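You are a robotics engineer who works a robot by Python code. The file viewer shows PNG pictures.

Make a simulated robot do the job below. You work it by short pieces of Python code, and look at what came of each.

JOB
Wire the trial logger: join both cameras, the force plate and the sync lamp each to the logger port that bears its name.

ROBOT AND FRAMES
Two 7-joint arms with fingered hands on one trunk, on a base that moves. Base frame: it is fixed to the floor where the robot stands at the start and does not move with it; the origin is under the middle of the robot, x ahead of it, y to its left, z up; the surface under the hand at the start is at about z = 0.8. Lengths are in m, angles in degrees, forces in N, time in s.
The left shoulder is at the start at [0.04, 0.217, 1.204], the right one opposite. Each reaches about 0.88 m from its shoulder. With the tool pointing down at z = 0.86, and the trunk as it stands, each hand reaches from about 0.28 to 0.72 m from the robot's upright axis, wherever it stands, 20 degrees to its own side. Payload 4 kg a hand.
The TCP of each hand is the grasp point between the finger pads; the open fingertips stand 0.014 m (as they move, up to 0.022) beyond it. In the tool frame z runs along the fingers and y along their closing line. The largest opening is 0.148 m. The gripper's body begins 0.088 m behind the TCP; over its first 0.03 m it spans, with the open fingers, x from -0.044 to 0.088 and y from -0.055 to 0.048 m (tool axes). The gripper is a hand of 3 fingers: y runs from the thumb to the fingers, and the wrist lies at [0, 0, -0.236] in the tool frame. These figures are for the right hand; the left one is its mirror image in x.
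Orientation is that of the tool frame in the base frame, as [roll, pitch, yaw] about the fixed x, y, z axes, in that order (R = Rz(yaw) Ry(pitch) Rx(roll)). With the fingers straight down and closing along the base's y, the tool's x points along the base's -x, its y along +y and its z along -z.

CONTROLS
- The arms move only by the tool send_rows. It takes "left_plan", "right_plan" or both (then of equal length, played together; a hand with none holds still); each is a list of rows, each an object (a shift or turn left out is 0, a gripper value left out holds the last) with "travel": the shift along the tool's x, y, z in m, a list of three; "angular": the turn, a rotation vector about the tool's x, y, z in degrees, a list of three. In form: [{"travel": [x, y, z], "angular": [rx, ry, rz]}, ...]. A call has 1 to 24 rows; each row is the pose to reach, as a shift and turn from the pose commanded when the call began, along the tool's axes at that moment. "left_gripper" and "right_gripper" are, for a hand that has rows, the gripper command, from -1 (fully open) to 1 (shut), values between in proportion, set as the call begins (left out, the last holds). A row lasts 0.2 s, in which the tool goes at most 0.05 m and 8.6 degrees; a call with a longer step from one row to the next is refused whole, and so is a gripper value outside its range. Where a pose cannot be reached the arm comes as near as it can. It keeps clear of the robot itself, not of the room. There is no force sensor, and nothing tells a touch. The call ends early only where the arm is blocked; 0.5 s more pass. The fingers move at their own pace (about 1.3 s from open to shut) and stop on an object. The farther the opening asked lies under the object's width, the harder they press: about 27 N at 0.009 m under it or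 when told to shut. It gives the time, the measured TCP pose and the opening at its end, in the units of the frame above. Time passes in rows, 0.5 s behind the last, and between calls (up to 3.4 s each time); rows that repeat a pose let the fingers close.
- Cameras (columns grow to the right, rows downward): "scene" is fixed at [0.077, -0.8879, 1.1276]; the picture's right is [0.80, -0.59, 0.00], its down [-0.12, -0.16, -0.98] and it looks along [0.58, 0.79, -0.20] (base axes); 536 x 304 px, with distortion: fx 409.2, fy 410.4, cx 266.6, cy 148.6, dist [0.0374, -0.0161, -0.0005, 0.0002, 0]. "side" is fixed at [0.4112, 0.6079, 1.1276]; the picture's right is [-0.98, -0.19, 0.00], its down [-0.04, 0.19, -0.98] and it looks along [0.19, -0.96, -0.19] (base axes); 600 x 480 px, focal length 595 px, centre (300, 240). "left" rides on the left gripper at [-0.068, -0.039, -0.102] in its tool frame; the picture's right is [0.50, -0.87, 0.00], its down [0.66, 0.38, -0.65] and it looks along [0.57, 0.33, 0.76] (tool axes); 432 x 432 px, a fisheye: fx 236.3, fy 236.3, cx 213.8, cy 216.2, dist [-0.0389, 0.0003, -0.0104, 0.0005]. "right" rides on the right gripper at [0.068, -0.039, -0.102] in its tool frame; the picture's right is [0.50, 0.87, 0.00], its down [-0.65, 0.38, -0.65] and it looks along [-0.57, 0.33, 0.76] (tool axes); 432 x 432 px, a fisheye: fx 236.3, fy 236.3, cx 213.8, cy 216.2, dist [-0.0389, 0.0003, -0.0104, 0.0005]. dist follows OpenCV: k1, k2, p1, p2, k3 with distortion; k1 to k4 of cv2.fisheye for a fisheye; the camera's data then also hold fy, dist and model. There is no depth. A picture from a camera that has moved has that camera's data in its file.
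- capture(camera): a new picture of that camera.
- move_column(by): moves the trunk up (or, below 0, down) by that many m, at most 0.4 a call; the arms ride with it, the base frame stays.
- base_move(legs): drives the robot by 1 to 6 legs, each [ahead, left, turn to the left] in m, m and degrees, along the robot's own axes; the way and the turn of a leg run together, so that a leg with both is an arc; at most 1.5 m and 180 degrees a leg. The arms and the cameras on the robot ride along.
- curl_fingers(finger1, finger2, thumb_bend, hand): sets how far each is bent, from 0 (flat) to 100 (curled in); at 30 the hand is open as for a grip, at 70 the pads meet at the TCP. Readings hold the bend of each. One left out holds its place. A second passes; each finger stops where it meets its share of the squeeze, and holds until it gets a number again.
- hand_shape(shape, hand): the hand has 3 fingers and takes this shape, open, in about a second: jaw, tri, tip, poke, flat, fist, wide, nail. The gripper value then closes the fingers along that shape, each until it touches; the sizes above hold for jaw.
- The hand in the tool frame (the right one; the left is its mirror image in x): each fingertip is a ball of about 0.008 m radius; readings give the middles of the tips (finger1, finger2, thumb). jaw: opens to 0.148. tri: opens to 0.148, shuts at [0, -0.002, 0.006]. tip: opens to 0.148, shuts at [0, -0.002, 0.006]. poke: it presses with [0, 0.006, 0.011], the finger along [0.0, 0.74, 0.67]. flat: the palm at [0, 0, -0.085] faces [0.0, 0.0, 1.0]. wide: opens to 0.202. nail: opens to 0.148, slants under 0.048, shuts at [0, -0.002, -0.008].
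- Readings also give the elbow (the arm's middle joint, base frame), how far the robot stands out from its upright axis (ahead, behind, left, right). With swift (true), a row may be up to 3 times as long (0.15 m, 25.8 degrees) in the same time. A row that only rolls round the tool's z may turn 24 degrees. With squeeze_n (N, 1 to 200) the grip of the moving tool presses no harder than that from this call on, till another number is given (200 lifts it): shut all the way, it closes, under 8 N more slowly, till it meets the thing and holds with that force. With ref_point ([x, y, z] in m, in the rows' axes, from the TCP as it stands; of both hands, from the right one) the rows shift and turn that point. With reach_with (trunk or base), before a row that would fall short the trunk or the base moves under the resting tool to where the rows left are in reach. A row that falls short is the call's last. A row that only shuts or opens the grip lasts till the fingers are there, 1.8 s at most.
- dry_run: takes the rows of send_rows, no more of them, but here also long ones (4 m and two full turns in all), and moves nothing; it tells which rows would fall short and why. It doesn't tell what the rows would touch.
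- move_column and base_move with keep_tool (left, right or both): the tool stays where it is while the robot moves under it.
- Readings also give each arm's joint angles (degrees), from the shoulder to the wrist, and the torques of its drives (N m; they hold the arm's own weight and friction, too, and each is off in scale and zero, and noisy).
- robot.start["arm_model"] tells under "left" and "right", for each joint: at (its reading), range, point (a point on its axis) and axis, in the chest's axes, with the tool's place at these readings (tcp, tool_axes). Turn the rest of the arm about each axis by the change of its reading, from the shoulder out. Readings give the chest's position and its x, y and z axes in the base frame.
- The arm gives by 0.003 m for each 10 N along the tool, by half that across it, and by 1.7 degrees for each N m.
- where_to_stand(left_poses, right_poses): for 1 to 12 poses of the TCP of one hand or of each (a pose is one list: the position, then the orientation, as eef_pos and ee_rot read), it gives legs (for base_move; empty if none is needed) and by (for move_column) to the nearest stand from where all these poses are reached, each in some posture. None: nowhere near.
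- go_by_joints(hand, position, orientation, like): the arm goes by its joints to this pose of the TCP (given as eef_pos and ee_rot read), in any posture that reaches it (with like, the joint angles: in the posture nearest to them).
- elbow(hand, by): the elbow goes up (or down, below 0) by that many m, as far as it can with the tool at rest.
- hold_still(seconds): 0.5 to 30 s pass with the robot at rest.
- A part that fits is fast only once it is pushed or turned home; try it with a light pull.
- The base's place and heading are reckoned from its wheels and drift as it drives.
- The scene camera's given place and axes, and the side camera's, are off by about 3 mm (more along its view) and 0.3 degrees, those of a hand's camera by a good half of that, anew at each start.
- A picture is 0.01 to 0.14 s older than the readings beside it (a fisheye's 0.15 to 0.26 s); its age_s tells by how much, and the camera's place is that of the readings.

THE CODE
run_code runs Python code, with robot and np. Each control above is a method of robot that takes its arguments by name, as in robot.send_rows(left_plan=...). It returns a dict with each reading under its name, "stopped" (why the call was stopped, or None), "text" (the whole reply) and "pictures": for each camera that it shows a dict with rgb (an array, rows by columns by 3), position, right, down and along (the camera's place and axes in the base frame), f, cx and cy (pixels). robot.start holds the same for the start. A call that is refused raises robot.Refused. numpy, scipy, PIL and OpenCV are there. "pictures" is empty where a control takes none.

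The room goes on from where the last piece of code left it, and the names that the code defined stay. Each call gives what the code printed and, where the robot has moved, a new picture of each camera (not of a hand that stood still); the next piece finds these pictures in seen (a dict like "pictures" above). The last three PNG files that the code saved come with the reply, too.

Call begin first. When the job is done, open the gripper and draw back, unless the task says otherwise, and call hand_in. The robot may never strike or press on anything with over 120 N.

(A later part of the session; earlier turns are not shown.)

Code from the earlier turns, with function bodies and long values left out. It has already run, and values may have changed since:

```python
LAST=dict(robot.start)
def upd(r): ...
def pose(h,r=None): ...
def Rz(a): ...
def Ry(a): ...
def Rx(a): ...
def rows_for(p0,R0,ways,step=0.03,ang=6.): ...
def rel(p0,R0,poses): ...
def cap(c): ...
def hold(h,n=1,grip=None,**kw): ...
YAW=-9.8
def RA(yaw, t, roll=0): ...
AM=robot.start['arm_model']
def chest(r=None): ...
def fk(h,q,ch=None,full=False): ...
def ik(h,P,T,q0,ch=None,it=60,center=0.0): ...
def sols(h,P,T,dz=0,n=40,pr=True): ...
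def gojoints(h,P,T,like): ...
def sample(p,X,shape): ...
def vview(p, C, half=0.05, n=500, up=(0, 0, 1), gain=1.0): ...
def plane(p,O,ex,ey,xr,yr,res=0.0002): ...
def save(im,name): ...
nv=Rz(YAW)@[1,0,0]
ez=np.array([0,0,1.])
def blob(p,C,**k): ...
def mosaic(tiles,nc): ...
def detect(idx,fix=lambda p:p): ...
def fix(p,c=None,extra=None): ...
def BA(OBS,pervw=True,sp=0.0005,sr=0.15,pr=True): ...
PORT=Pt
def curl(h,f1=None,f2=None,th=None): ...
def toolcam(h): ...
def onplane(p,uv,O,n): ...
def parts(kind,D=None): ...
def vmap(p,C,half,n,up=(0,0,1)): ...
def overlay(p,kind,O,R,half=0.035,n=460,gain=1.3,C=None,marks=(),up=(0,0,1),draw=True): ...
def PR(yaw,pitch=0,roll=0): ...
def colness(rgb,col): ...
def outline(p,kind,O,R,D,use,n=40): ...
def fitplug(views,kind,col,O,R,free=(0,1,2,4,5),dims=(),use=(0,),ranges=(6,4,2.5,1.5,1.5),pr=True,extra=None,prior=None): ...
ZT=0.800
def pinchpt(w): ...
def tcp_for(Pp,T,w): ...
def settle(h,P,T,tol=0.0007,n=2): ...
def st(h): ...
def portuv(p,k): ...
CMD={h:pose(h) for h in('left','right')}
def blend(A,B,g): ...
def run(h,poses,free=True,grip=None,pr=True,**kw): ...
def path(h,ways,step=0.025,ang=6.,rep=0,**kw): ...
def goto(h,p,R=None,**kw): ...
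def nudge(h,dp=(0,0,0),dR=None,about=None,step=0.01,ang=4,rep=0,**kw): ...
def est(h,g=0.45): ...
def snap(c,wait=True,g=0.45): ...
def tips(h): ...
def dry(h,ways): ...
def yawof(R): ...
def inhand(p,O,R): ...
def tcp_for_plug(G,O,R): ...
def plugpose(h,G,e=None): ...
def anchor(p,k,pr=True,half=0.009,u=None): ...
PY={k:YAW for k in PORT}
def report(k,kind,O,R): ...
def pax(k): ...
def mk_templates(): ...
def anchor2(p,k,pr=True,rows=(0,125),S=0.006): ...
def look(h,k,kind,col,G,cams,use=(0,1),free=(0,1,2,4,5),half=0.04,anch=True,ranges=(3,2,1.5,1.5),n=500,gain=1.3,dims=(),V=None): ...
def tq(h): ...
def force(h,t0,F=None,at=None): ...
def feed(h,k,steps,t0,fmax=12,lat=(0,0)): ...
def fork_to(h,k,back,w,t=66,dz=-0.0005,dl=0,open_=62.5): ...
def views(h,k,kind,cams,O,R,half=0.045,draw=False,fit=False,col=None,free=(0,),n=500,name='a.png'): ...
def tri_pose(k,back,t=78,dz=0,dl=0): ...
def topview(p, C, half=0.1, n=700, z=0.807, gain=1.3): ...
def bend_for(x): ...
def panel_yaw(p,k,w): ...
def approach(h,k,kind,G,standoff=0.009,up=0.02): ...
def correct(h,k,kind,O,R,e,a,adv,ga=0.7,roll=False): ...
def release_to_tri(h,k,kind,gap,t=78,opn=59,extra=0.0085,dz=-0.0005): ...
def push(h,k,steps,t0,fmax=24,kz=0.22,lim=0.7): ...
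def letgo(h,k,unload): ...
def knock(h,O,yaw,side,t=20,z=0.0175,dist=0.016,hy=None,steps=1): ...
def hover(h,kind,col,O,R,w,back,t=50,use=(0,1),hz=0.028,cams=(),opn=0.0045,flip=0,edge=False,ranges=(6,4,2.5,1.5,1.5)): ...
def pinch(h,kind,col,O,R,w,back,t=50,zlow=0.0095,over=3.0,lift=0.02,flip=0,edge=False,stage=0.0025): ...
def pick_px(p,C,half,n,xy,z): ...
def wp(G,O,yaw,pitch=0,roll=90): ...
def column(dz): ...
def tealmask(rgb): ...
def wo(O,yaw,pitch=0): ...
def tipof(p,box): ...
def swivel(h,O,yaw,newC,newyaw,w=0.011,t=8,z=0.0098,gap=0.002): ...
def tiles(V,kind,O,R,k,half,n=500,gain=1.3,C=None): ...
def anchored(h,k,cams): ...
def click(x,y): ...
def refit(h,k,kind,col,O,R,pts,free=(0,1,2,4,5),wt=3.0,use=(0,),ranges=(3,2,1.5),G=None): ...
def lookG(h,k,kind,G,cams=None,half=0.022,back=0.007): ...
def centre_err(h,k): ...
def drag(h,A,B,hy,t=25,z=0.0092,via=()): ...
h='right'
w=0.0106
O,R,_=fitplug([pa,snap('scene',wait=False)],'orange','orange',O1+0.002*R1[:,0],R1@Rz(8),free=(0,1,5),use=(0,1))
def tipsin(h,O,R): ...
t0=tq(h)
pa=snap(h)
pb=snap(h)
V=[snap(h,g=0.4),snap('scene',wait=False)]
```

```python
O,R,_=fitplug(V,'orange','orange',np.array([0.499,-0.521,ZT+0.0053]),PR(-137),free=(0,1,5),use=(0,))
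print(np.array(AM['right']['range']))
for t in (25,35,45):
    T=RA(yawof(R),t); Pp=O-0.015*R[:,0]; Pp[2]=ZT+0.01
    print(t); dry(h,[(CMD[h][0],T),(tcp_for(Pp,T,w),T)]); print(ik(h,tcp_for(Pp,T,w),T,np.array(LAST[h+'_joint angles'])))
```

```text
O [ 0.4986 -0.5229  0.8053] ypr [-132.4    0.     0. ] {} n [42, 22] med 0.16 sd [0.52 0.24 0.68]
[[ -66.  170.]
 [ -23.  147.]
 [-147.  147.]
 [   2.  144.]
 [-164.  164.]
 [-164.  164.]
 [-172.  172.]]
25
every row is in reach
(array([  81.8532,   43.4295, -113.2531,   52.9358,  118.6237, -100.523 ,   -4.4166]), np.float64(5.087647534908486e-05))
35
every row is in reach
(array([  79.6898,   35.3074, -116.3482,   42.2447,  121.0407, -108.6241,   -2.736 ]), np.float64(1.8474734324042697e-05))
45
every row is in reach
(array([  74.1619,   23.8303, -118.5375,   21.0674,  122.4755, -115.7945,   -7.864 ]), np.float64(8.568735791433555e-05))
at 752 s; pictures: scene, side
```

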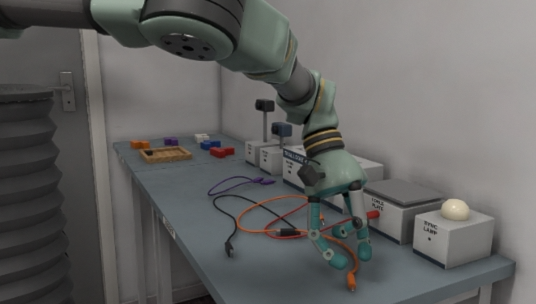

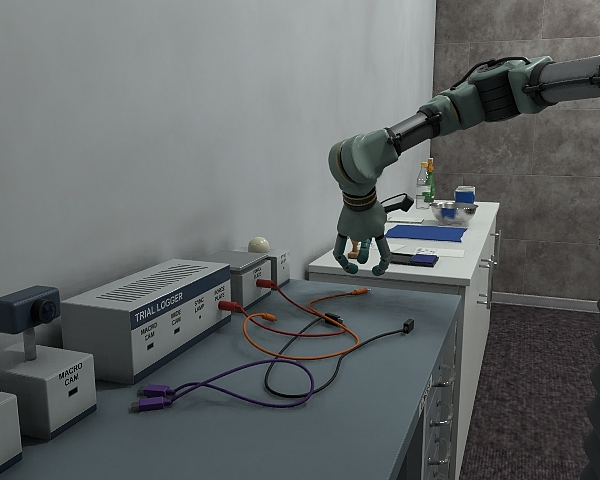

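```python
def straddle(h,kind,col,O,R,w,back,t,edge=False,z=0.0150,flip=0,opn=0.0035):
    T=RA(yawof(R)+flip,t); Pp=O-back*R[:,0]; Pp[2]=ZT+z
    goto(h,tcp_for(Pp,T,w),T,step=0.005,pr=False)
    pa=snap(h,g=0.4)
    O,R,_=fitplug([pa],kind,col,O,R,free=(0,2,4) if edge else (0,1,5),use=(0,),ranges=(4,2.5,1.5,1.5))
    P,T=pa['tcp']; c=P+T@pinchpt(w); e=O-back*R[:,0]-c; e[2]=0; dy=(yawof(R)+flip-np.degrees(np.arctan2(-T[1,1],-T[0,1]))+180)%360-180
    print('centre err',np.round(e*1000,1),'yaw err %.1f'%dy,tipsin(h,O,R))
    nudge(h,e,Rz(dy*0.7),about=c,free=False,pr=False)
    b=bend_for(w/2+0.008+0.0015); curl(h,b,b)
    save(overlay(pa,kind,O,R,0.04,600,gain=1.4),'b.png'); return O,R
def touchdown(h,O,R,first=0.004,n=6,thr=1.8,back=0.0007):
    t0=tq(h)
    for i in range(n):
        nudge(h,-ez*(first if i<1 else 0.0008),free=False,pr=False,step=0.002); f=force(h,t0)
        print(np.round(f,1),tipsin(h,O,R),LAST[h+'_bend'],np.round((pose(h)[0]-CMD[h][0])*1000,1))
        if f[2]>thr: nudge(h,ez*back,free=False,pr=False); print('touch; back',np.round(force(h,t0),1),tipsin(h,O,R)); break
    return t0
goto(h,CMD[h][0],RA(yawof(R),35))
O,R=hover(h,'orange','orange',O,R,0.0106,0.016,t=35,cams=('scene',),hz=0.026,use=(0,),opn=0.004)
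O,R=straddle(h,'orange','orange',O,R,0.0106,0.016,35)
t0=touchdown(h,O,R)
pa=snap(h); save(np.hstack([overlay(q,'orange',O,R,0.04,600,marks=tips(h),gain=1.3) for q in (pa,snap('scene',wait=False))]),'a.png')
```

```text
right cmd [ 0.503  -0.5283  0.8602] read-cmd [ 0.4  0.3 -0.3] [ 0.1  0.1 -0.1]
right cmd [ 0.5071 -0.5136  0.8503] read-cmd [-0.1 -0.5 -2.2] [ 0.1  0.1 -0.1]
bend [63.0, 63.0, 99.0] tips [[0.0196, 0.0114, 0.0062], [-0.018, 0.0098, 0.0061], [0.0004, 0.0275, -0.0387]] w 0.0357
right cmd [ 0.5073 -0.5136  0.8357] read-cmd [ 1.3 -0.8  0.1] [ 0.2  0.1 -0.1]
[83.9, 37.5, -118.9, 48.0, 123.5, -110.6, 0.5]
O [ 0.5008 -0.5225  0.8053] ypr [-133.4    0.     0. ] {} n [56, 21] med 0.13 sd [0.15 0.12 0.46]
O [ 0.5003 -0.5218  0.8053] ypr [-133.9    0.     0. ] {} n [72] med 0.08 sd [0.14 0.09 0.38]
centre err [-1.4  1.   0. ] yaw err -0.5 [[-18.6, -17.8, 7.9], [-17.7, 19.8, 8.9]]
bend [64.0, 64.0, 100.0] tips [[0.017, 0.0093, 0.0057], [-0.0161, 0.009, 0.0055], [0.0004, 0.0275, -0.0387]] w 0.0354
[-0.4  0.3  0.9] [[-16.0, -17.3, 5.8], [-16.1, 15.8, 6.2]] [64.0, 64.0, 100.0] [-0.2 -1.5  1. ]
[-0.6  0.7  0.9] [[-16.5, -18.2, 4.2], [-16.6, 14.9, 4.6]] [64.0, 64.0, 100.0] [-0.9  0.7 -0.8]
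[1.1 1.2 2.4] [[-15.3, -16.7, 3.2], [-16.5, 14.9, 4.0]] [64.0, 64.0, 100.0] [-0.9  0.6 -0.4]
touch; back [ 0.2 -0.3  2.3] [[-15.8, -17.4, 3.2], [-16.3, 15.3, 3.4]]
at 763 s; pictures: scene, right, side, b.png, a.png
```

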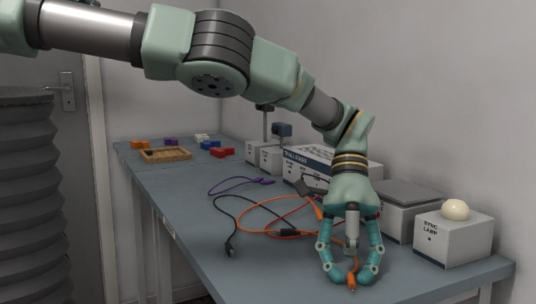

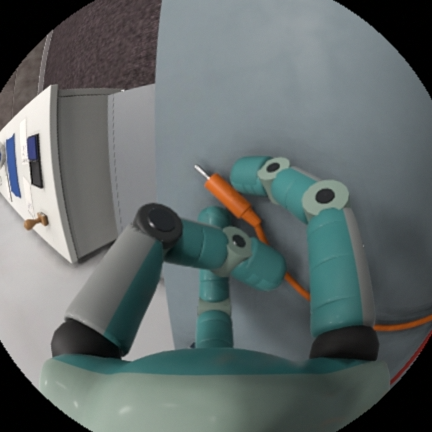

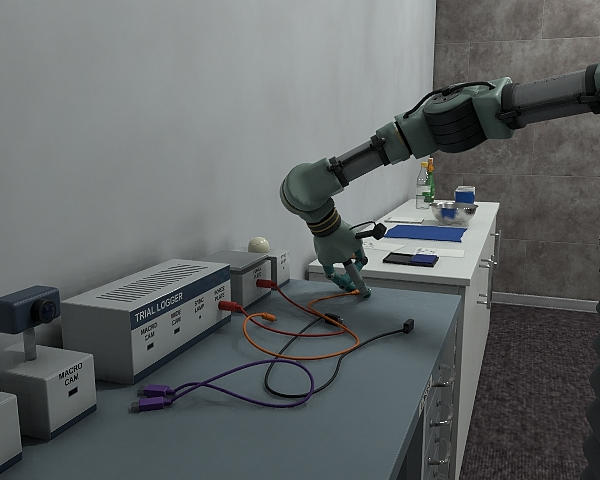

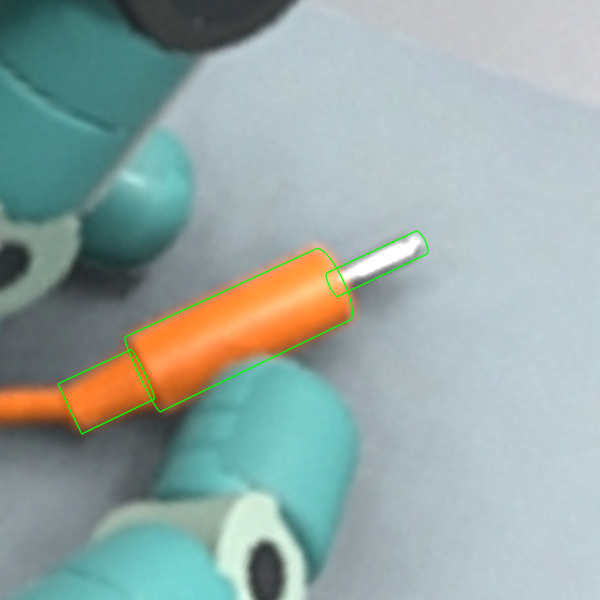

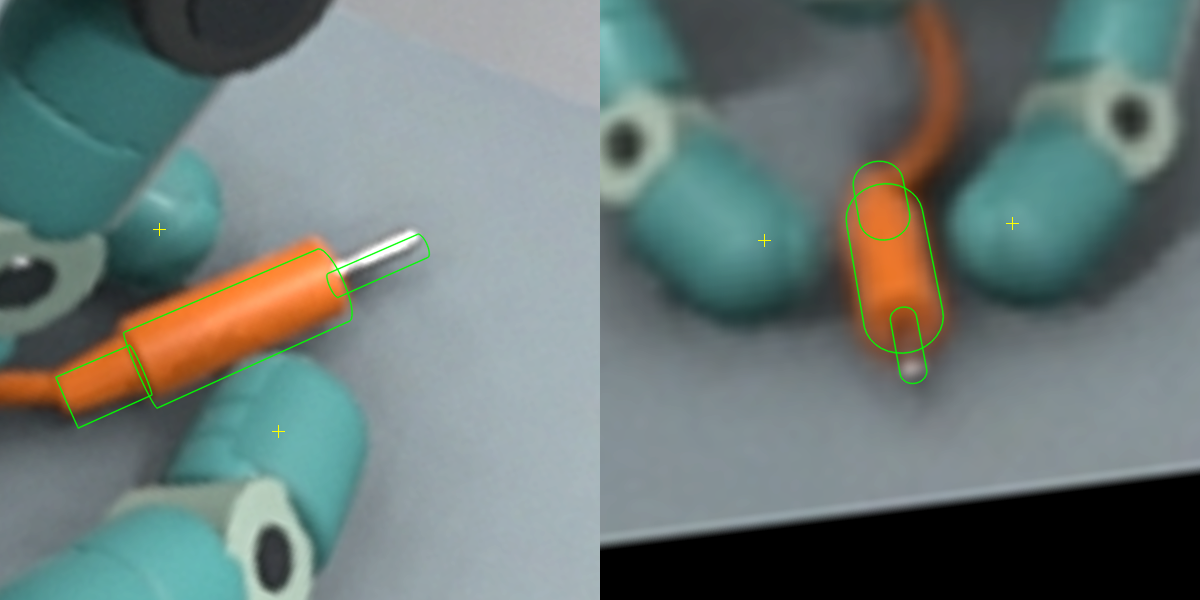

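```python
curl(h,68,68); print(np.round(force(h,t0),1),tipsin(h,O,R)); pa=snap(h); print(LAST[h+'_bend'],tipsin(h,O,R)); sa=snap('scene',wait=False); ma=tips(h)
nudge(h,ez*0.012,step=0.003,free=False); print(LAST[h+'_bend'],tipsin(h,O+ez*0.012,R)); pb=snap(h); sb=snap('scene',wait=False)
save(mosaic([overlay(q,'orange',O,R,0.04,500,marks=ma,gain=1.3) for q in (pa,sa)]+[overlay(q,'orange',O+ez*0.012,R,0.04,500,marks=tips(h),gain=1.3) for q in (pb,sb)],2),'a.png')
```

```text
bend [68.0, 67.0, 100.0] tips [[0.01, 0.0036, 0.0078], [-0.0119, 0.0056, 0.0068], [-0.0006, 0.0282, -0.04]] w 0.0389
[0.1 0.5 0.7] [[-10.7, -10.7, 6.3], [-13.1, 11.2, 6.0]]
[68.0, 67.0, 100.0] [[-10.7, -10.7, 6.3], [-13.1, 11.2, 6.0]]
right cmd [ 0.5084 -0.5124  0.8318] read-cmd [ 1.4  0.6 -0.7] [-0.1 -0.1  0.4]
[68.0, 67.0, 100.0] [[-10.8, -9.4, 5.5], [-13.7, 11.5, 5.4]]
at 766 s; pictures: scene, right, side, a.png
```

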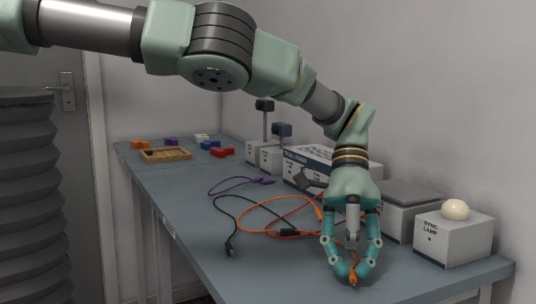

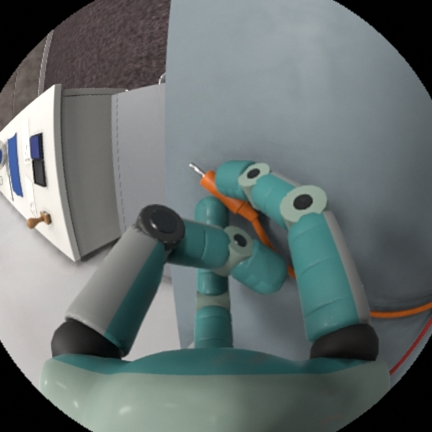

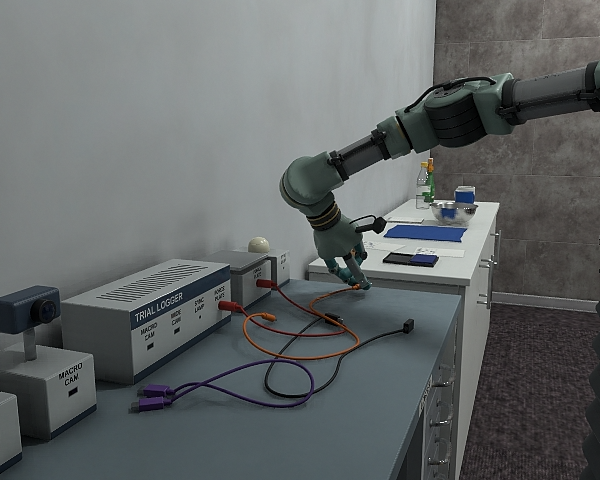

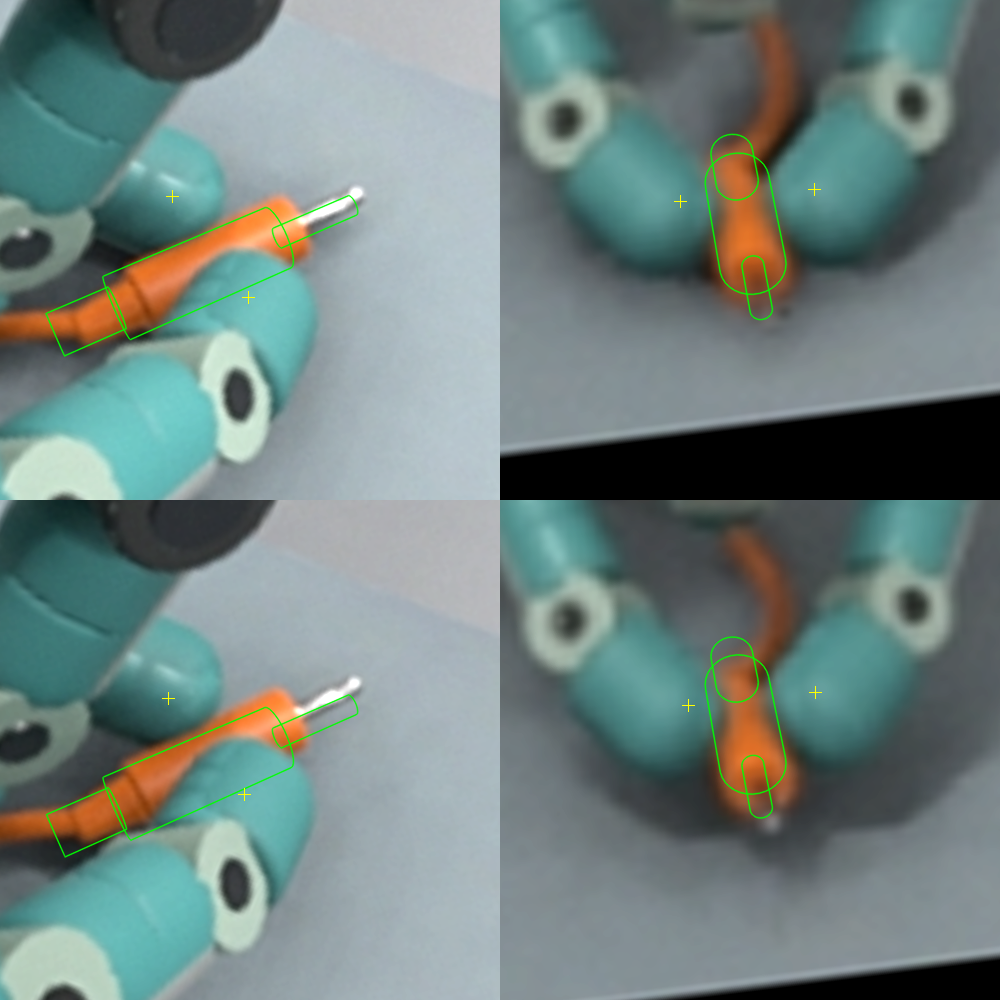

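```python
O2,R2,_=fitplug([pb,sb],'orange','orange',O+ez*0.012+0.002*R[:,0],R,free=(0,1,2,4,5),use=(0,1),ranges=(4,2.5,1.5,1.5))
G=inhand(pb,O2,R2); print(G[0]*1000)
k='Ds'; kind='orange'
Oa=np.array([0.515,-0.51,0.842]); 
ways=[tcp_for_plug(G,np.r_[O2[:2],0.835],R2)]+[tcp_for_plug(G,np.array([0.505,-0.508,0.84])+0.012*Rz(y)@[1,0,0],PR(y)) for y in (-110,-80,-50,-25,YAW)]
P,T=tcp_for_plug(G,PORT[k]-(0.014+0.008)*nv,PR(PY[k])); ways+=[(P-0.02*nv,T),(P,T)]
path(h,ways,step=0.015,ang=6); print(LAST[h+'_bend'],LAST[h+'_joint angles'],LAST['time'])
G,O,R,e,a=look(h,k,kind,'orange',G,[h,'scene','side'],half=0.03,ranges=(4,3,2,1.5))
```

```text
O [ 0.4999 -0.5263  0.8161] ypr [-129.9    4.1    0.1] {} n [49, 6] med 0.21 sd [0.35 0.42 0.63 5.71 3.56]
[-3.1485 -4.6604 22.026 ]
right cmd [ 0.6264 -0.5332  0.8537] read-cmd [-2.3 -0.7 -0.7] [ 0.  -0.2  0.2]
[70.0, 68.0, 100.0] [89.7, 61.0, -123.0, 76.2, 68.5, -30.4, -116.3] 775.4
right anchor shift mm [-0.4 -0.4 -0.6] ncc 0.98
O [ 0.6395 -0.5402  0.8636] ypr [-58.1   3.3  -2.6] {} n [2, 8, 0] med 0.15 sd [16.67  3.01  1.48 11.22 16.  ]
tip (ahead,left,up) mm [-16.57 -17.39  23.15] yaw,pitch(down+),roll [-48.3   3.3  -2.6]
in hand [  2.9 -18.6   1.3] change [  6.1 -13.9 -20.7] [-48.4   3.4  -2.6]
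at 776 s; pictures: scene, right, side, a.png
```

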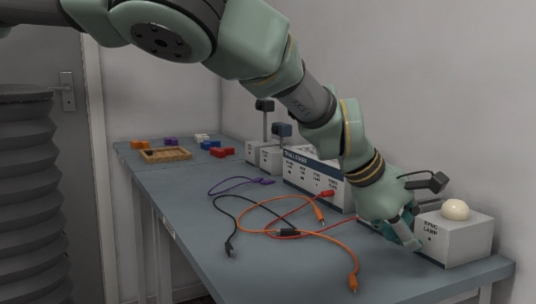

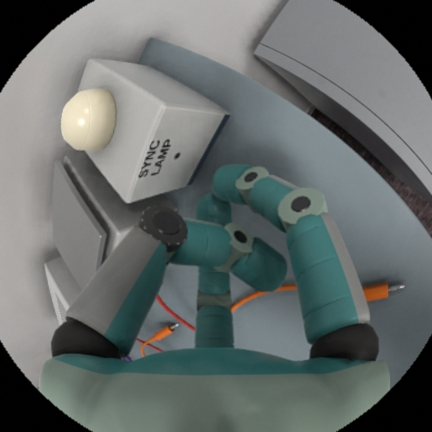

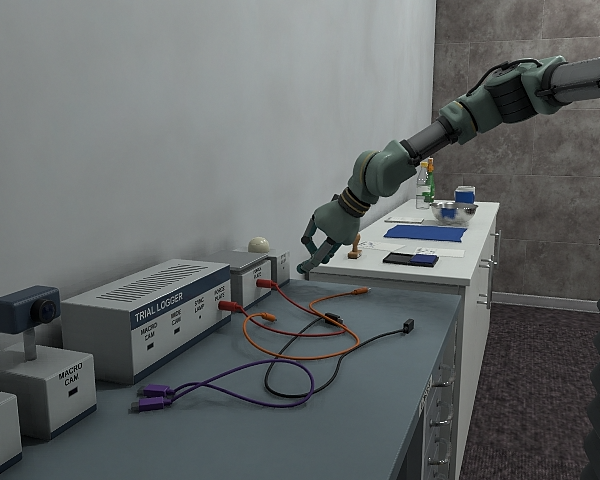

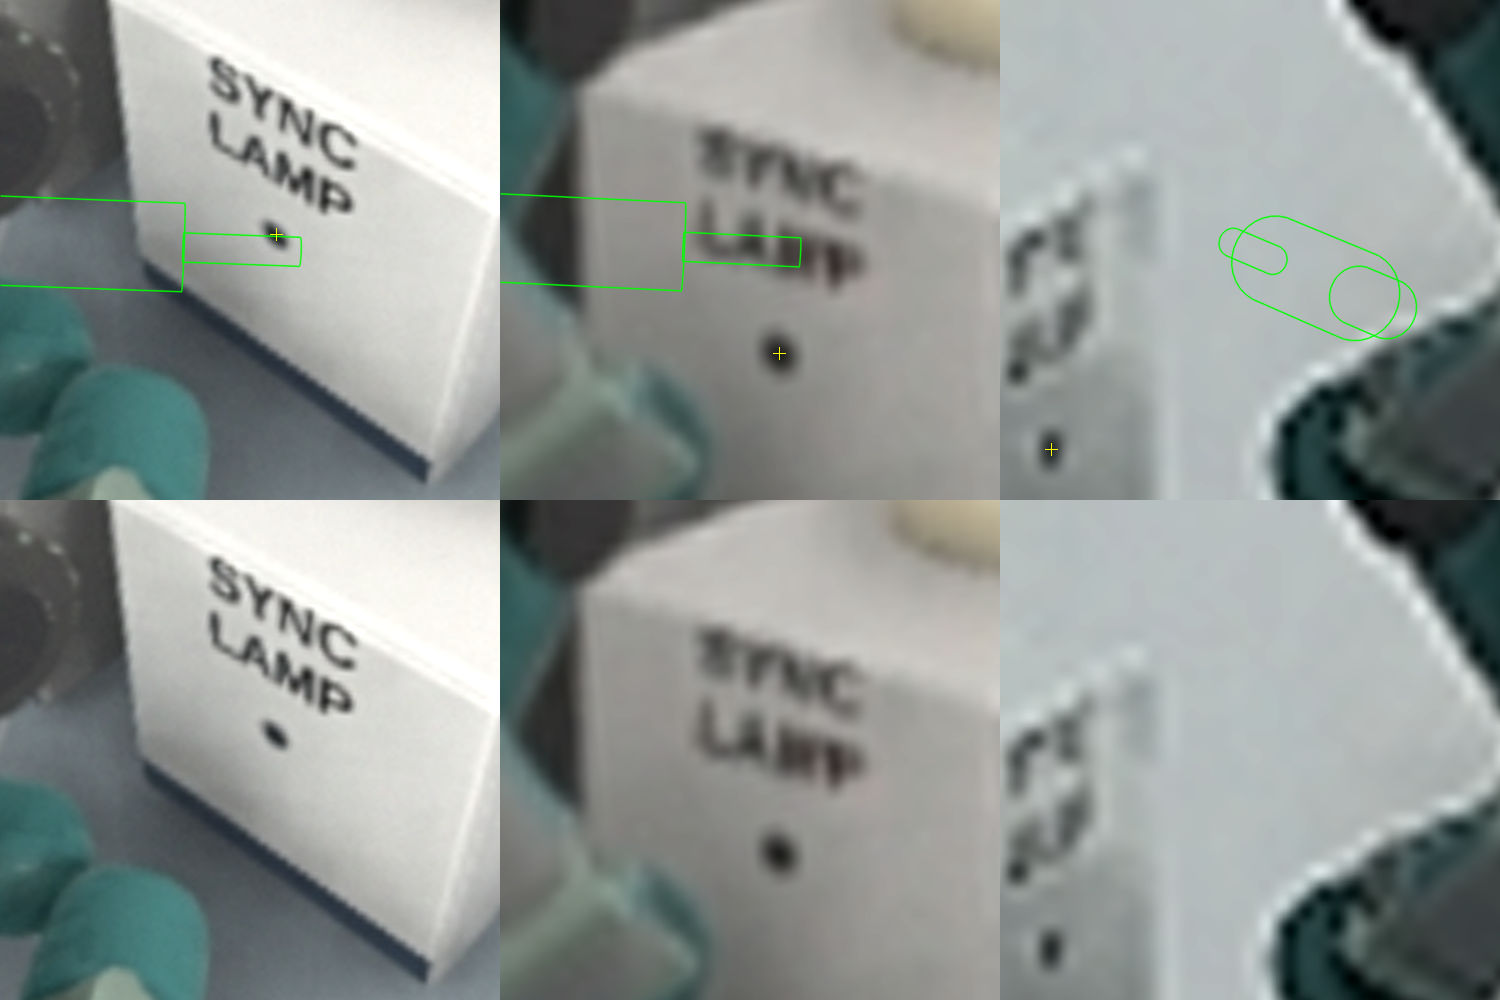

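```python
nudge(h,-nv*0.04+ez*0.02,step=0.015); curl(h,62.5,62.5,100)
ways=[(np.array([0.53,-0.515,0.875]),RA(-60,35)),(np.array([0.51,-0.515,0.865]),RA(-133,38))]
path(h,ways,step=0.02,ang=7)
V=[snap(h,g=0.4),snap('scene',wait=False)]
O,R,_=fitplug(V,'orange','orange',np.array([0.499,-0.524,ZT+0.0053]),PR(-132),free=(0,1,5),use=(0,))
save(np.hstack([overlay(q,'orange',O,R,0.05,600,gain=1.3) for q in V]),'a.png')
```

```text
right cmd [ 0.587  -0.5262  0.8734] read-cmd [ 0.1  1.2 -1.9] [ 0.1 -0.1  0.1]
bend [62.0, 62.0, 100.0] tips [[0.0191, 0.0107, 0.0056], [-0.0197, 0.0105, 0.0049], [-0.0004, 0.027, -0.0393]] w 0.0374
right cmd [ 0.51   -0.515   0.8651] read-cmd [-0.1 -0.2  0.9] [-0.1  0.1  0. ]
O [ 0.4994 -0.526   0.8053] ypr [-132.5    0.     0. ] {} n [5, 22] med 0.10 sd [0.43 0.29 1.15]
at 783 s; pictures: scene, right, side, a.png
```

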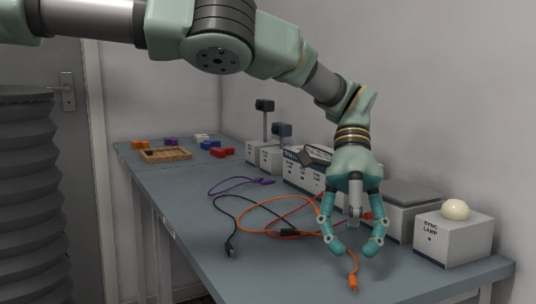

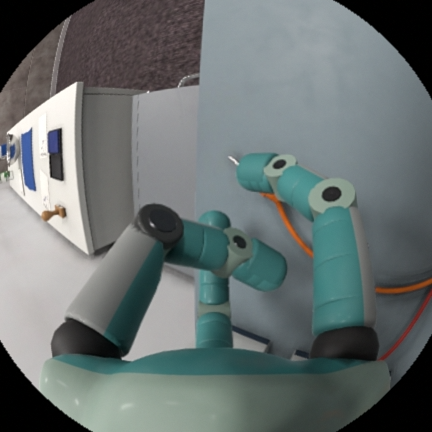

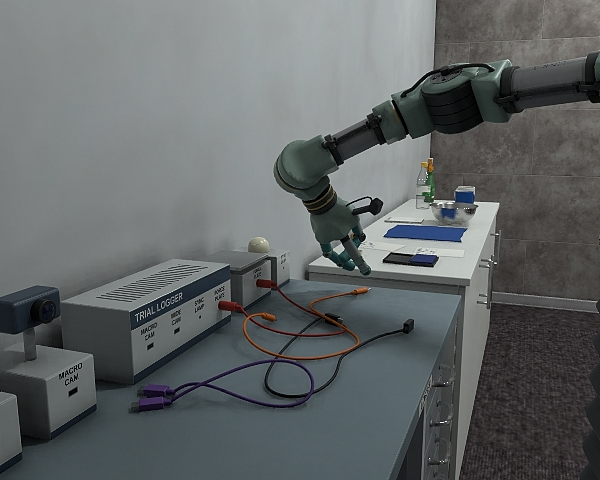

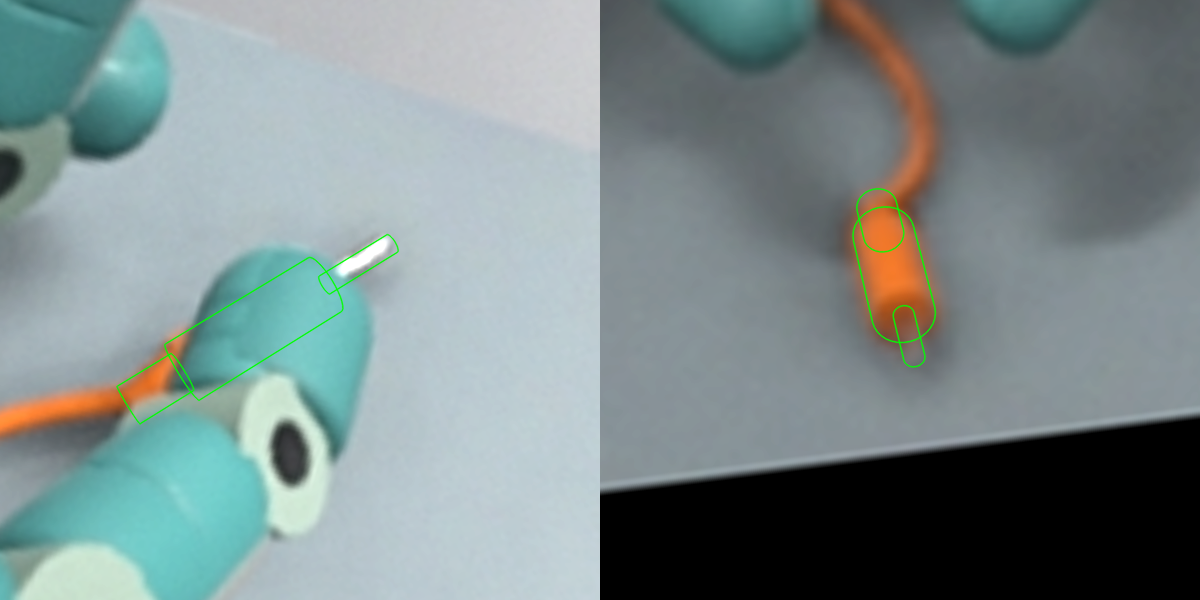

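```python
O,R=hover(h,'orange','orange',O,R,0.0106,0.018,t=38,cams=('scene',),hz=0.026,use=(0,),opn=0.004)
O,R=straddle(h,'orange','orange',O,R,0.0106,0.018,38)
nudge(h,-ez*0.0045,free=False,step=0.002); t0=tq(h); print(tipsin(h,O,R))
curl(h,67.6,67.6); print(np.round(force(h,t0),1),tipsin(h,O,R)); pa=snap(h); sa=snap('scene',wait=False); ma=tips(h)
for i in range(5):
    nudge(h,-ez*0.0013,free=False,pr=False); f=force(h,t0)
    print(np.round(f,1),tipsin(h,O,R),LAST[h+'_bend'],np.round((pose(h)[0]-CMD[h][0])*1000,1))
    if f[2]>5: break
pb=snap(h); sb=snap('scene',wait=False)
save(mosaic([overlay(q,'orange',O,R,0.04,500,marks=ma,gain=1.3) for q in (pa,sa)]+[overlay(q,'orange',O,R,0.04,500,marks=tips(h),gain=1.3) for q in (pb,sb)],2),'a.png')
```

```text
right cmd [ 0.5099 -0.5146  0.8508] read-cmd [ 1.3  1.3 -0.1] [ 0.1  0.1 -0. ]
bend [63.0, 63.0, 100.0] tips [[0.0176, 0.0103, 0.0057], [-0.0171, 0.01, 0.0059], [-0.0007, 0.0291, -0.0383]] w 0.037
right cmd [ 0.5097 -0.5147  0.8357] read-cmd [ 0.3  0.5 -0.9] [-0.   0.1 -0. ]
[82.8, 34.1, -121.5, 42.8, 125.1, -111.7, -0.6]
O [ 0.5019 -0.5263  0.8053] ypr [-131.9    0.     0. ] {} n [58, 13] med 0.10 sd [0.17 0.12 0.45]
O [ 0.5009 -0.528   0.8053] ypr [-132.7    0.     0. ] {} n [73] med 0.08 sd [0.14 0.1  0.41]
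centre err [-1.  -2.6  0. ] yaw err -0.7 [[-22.2, -18.7, 8.9], [-22.3, 16.0, 9.0]]
bend [64.0, 64.0, 100.0] tips [[0.0162, 0.0087, 0.006], [-0.0166, 0.0103, 0.0056], [-0.0007, 0.0291, -0.0383]] w 0.0367
right cmd [ 0.5111 -0.5174  0.8204] read-cmd [ 1.6 -0.7 -0.1] [-0.1  0.2 -0.1]
[[-18.1, -15.2, 5.0], [-19.7, 17.6, 4.3]]
bend [67.0, 67.0, 100.0] tips [[0.0119, 0.0065, 0.0063], [-0.0127, 0.0072, 0.006], [-0.0007, 0.0291, -0.0383]] w 0.0364
[ 0.8  0.  -0.3] [[-16.2, -10.9, 6.1], [-17.1, 13.7, 5.9]]
[ 0.9 -0.2 -0.5] [[-15.8, -11.6, 5.4], [-16.7, 13.0, 5.1]] [67.0, 67.0, 100.0] [-0.1 -0.2  1.2]
[ 1.  -0.8  0.2] [[-16.7, -12.0, 4.1], [-16.5, 11.5, 4.8]] [67.0, 67.0, 100.0] [0.6 1.9 1.3]
[ 0.8 -0.4  0.6] [[-17.4, -11.8, 4.8], [-18.1, 12.5, 3.3]] [67.0, 67.0, 100.0] [1.1 1.2 1.7]
[ 2.  -0.5  3.4] [[-17.3, -11.8, 3.8], [-15.8, 11.1, 2.4]] [67.0, 67.0, 100.0] [1.  0.8 2.5]
[0.1 1.7 4.5] [[-16.1, -10.1, 3.5], [-16.3, 12.9, 2.9]] [68.0, 68.0, 100.0] [ 2.7 -0.5  2.1]
at 797 s; pictures: scene, right, side, b.png, a.png
```

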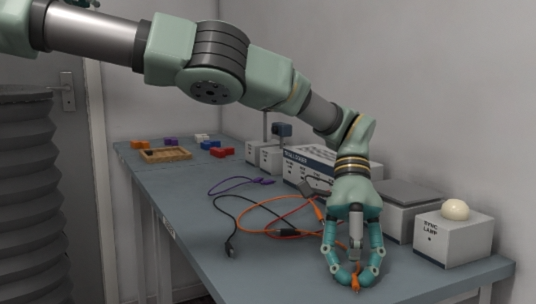

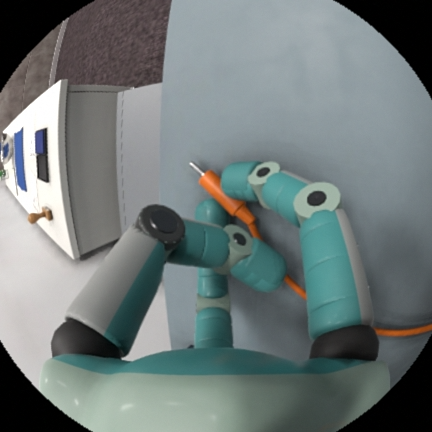

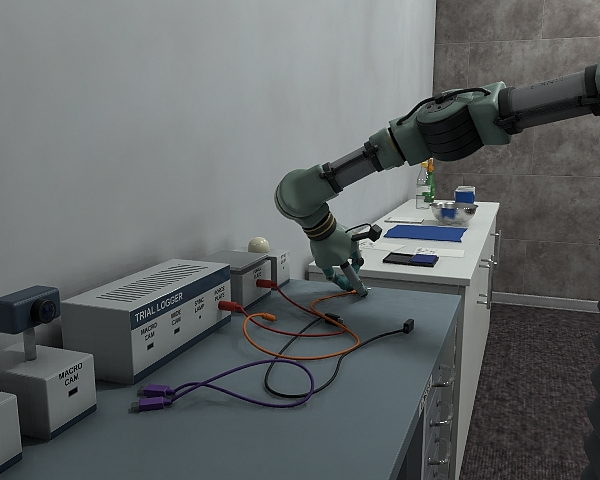

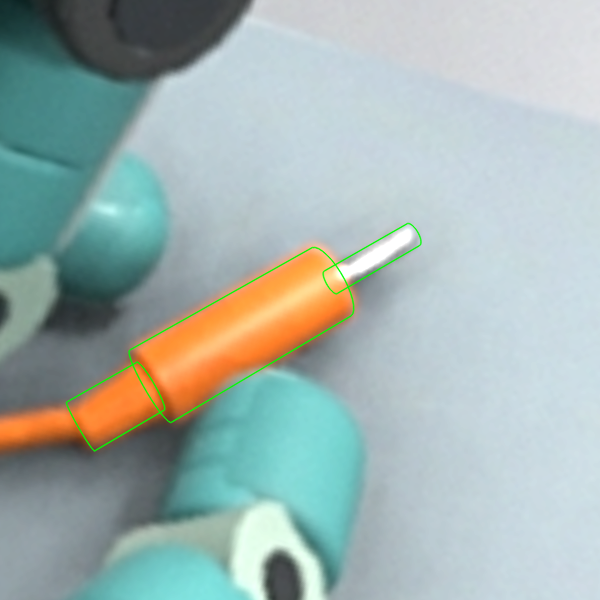

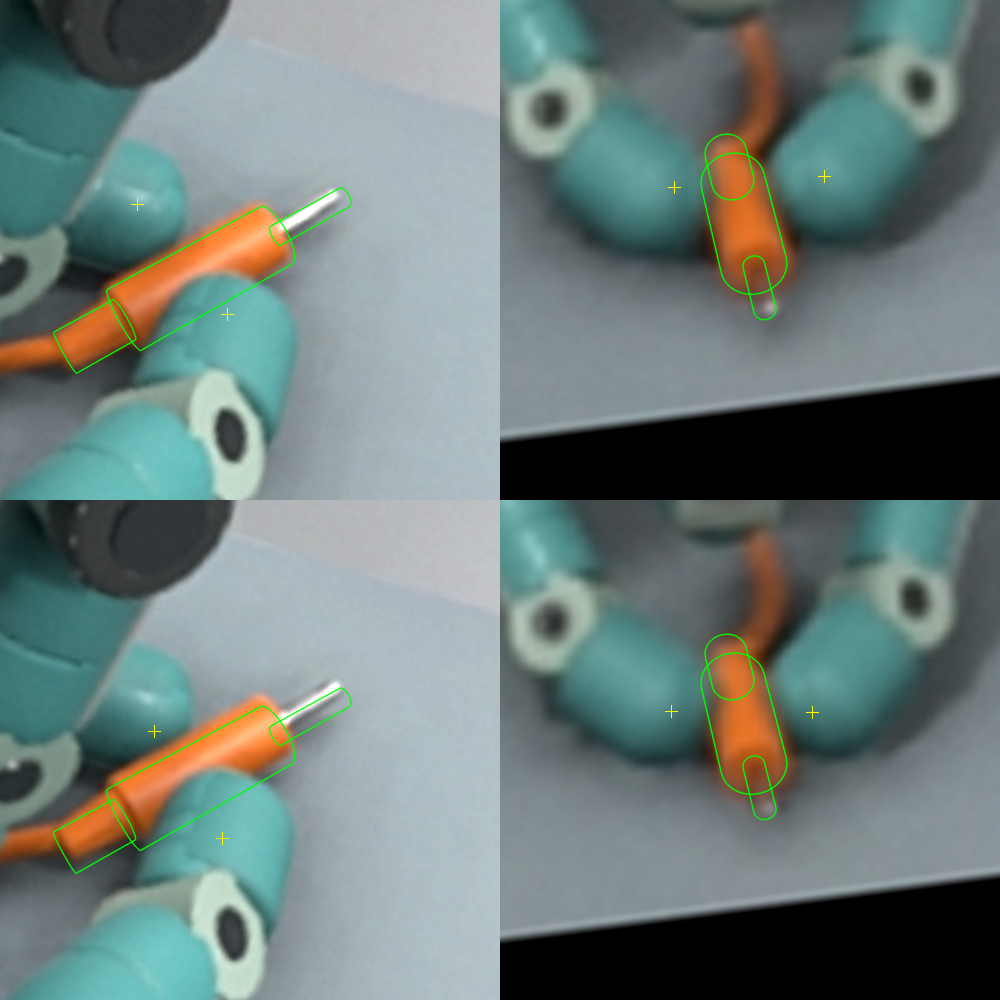

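```python
curl(h,69.3,69.3); print(np.round(force(h,t0),1),tipsin(h,O,R)); pa=snap(h); print(LAST[h+'_bend'],tipsin(h,O,R)); sa=snap('scene',wait=False); ma=tips(h)
nudge(h,ez*0.016,step=0.003,free=False); print(LAST[h+'_bend'],tipsin(h,O+ez*0.012,R)); pb=snap(h); sb=snap('scene',wait=False)
O2,R2,_=fitplug([pb,sb,snap('side',wait=False)],'orange','orange',O+ez*0.012+0.001*R[:,0],R,free=(0,1,2,4,5),use=(0,1),ranges=(4,2.5,1.5,1.5)); print(tipsin(h,O2,R2))
save(mosaic([overlay(q,'orange',O,R,0.04,500,marks=ma,gain=1.3) for q in (pa,sa)]+[overlay(q,'orange',O2,R2,0.04,500,marks=tips(h),gain=1.3) for q in (pb,sb)],2),'a.png')
```

```text
bend [68.0, 69.0, 100.0] tips [[0.0105, 0.0019, 0.007], [-0.0098, 0.0029, 0.0066], [-0.0005, 0.0287, -0.0373]] w 0.0383
[3.4 0.2 4.7] [[-12.9, -9.9, 3.2], [-14.1, 10.4, 2.9]]
[68.0, 69.0, 100.0] [[-12.9, -9.9, 3.2], [-14.0, 10.4, 2.9]]
right cmd [ 0.5111 -0.5174  0.8299] read-cmd [-0.1 -0.1  0.1] [-0.  -0.2 -0.1]
[67.0, 69.0, 100.0] [[-13.3, -10.4, 3.8], [-16.1, 8.7, 4.7]]
O [ 0.5005 -0.5312  0.8132] ypr [-113.2   13.6    1.3] {} n [40, 14, 0] med 0.14 sd [0.42 0.35 0.67 7.3  4.03]
[[-20.5, -6.1, 3.3], [-17.1, 12.9, 4.6]]
at 801 s; pictures: scene, right, side, a.png
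```

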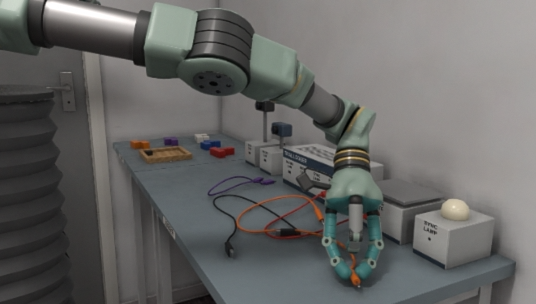

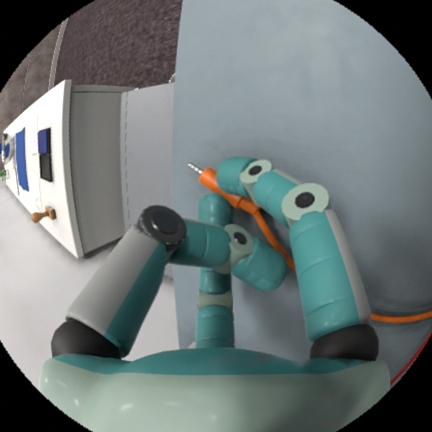

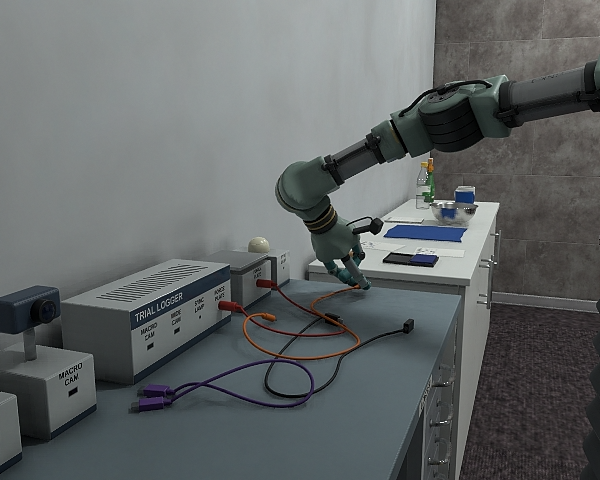

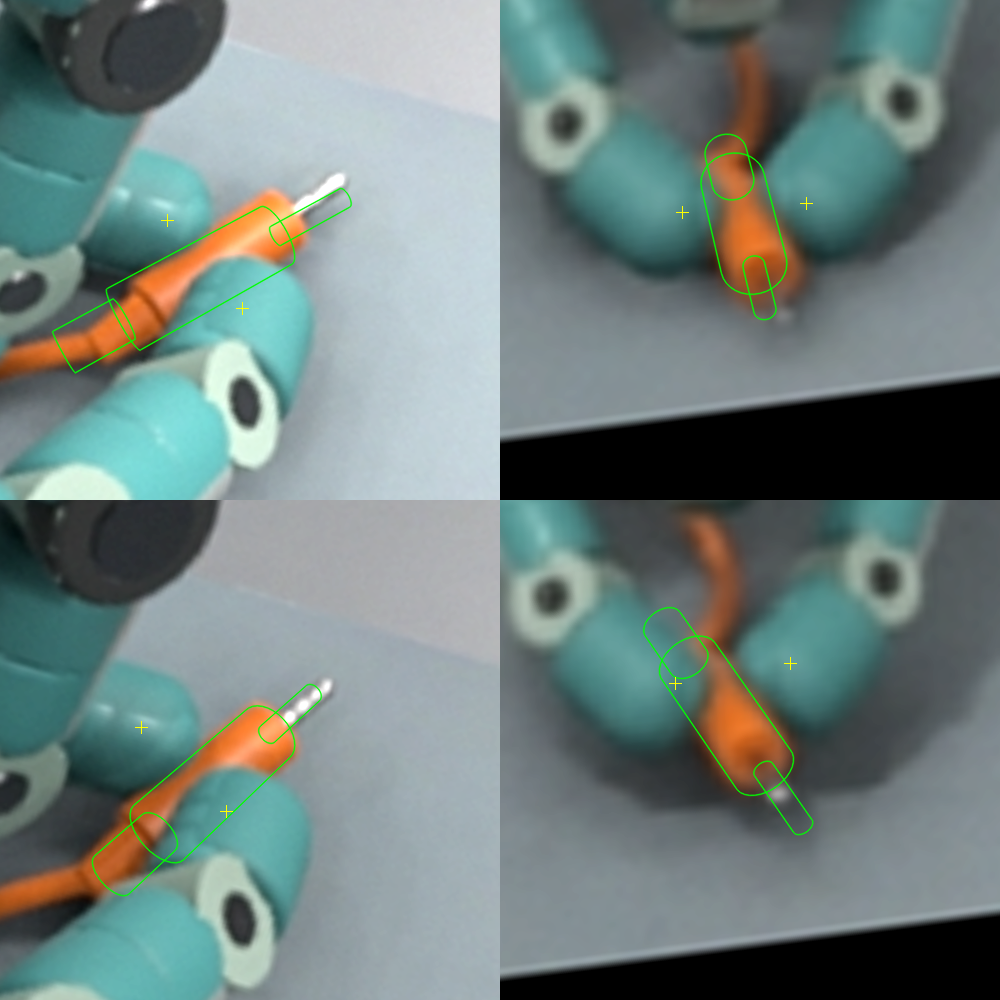

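```python
O2,R2,_=fitplug([pb,sb],'orange','orange',O+ez*0.012+0.002*R[:,0],R@Rz(10),free=(0,1,2,5),use=(0,1),ranges=(3,2.5,1.5,1.5)); print(tipsin(h,O2,R2))
G=inhand(pb,O2,R2); print(G[0]*1000)
ways=[tcp_for_plug(G,np.r_[O2[:2],0.828],R2)]+[tcp_for_plug(G,np.array([0.508,-0.51,0.83])+0.015*Rz(y)@[1,0,0],PR(y)) for y in (-100,-75,-50,-25,YAW)]
path(h,ways,step=0.012,ang=6); print(LAST[h+'_bend'],LAST[h+'_fingertips'][:2])
pm=snap(h,wait=False); sm=snap('scene',wait=False); Om,Rm=plugpose(h,G)
save(np.hstack([overlay(q,'orange',Om,Rm,0.04,500,marks=tips(h),gain=1.3) for q in (pm,sm)]),'b.png')
P,T=tcp_for_plug(G,PORT[k]-(0.014+0.009)*nv,PR(PY[k])); 
path(h,[(P-0.03*nv,T),(P,T)],step=0.015); print(LAST[h+'_bend'],LAST[h+'_joint angles'],LAST['time'])
O,R,e,a=lookG(h,k,kind,G,half=0.03,back=0.018)
```

```text
O [ 0.4995 -0.5316  0.8137] ypr [-123.5    0.     0. ] {} n [47, 11] med 0.23 sd [0.34 0.32 0.61 0.94]
[[-18.6, -8.9, 7.3], [-18.3, 10.4, 8.3]]
[-1.0105 -4.4438 24.0032]
right cmd [ 0.5052 -0.5077  0.8462] read-cmd [ 0.7 -0.4  0.2] [ 0.1 -0.3  0.2]
[69.0, 69.0, 100.0] [[0.0086, 0.0051, 0.0057], [-0.0077, 0.0051, 0.0061]]
right cmd [ 0.6258 -0.5288  0.8559] read-cmd [-0.5  0.6  0.3] [ 0.1 -0.2  0.1]
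[69.0, 69.0, 100.0] [90.4, 60.0, -121.9, 78.4, 66.7, -38.3, -105.6] 808.4
right anchor shift mm [-0.3 -1.5 -0.9] ncc 0.98
tip (ahead,left,up) mm [-9.23 -1.4  -0.66] yaw,pitch(down+),roll [ 0.  -0.1  0. ]
at 809 s; pictures: scene, right, side, b.png, a.png
```

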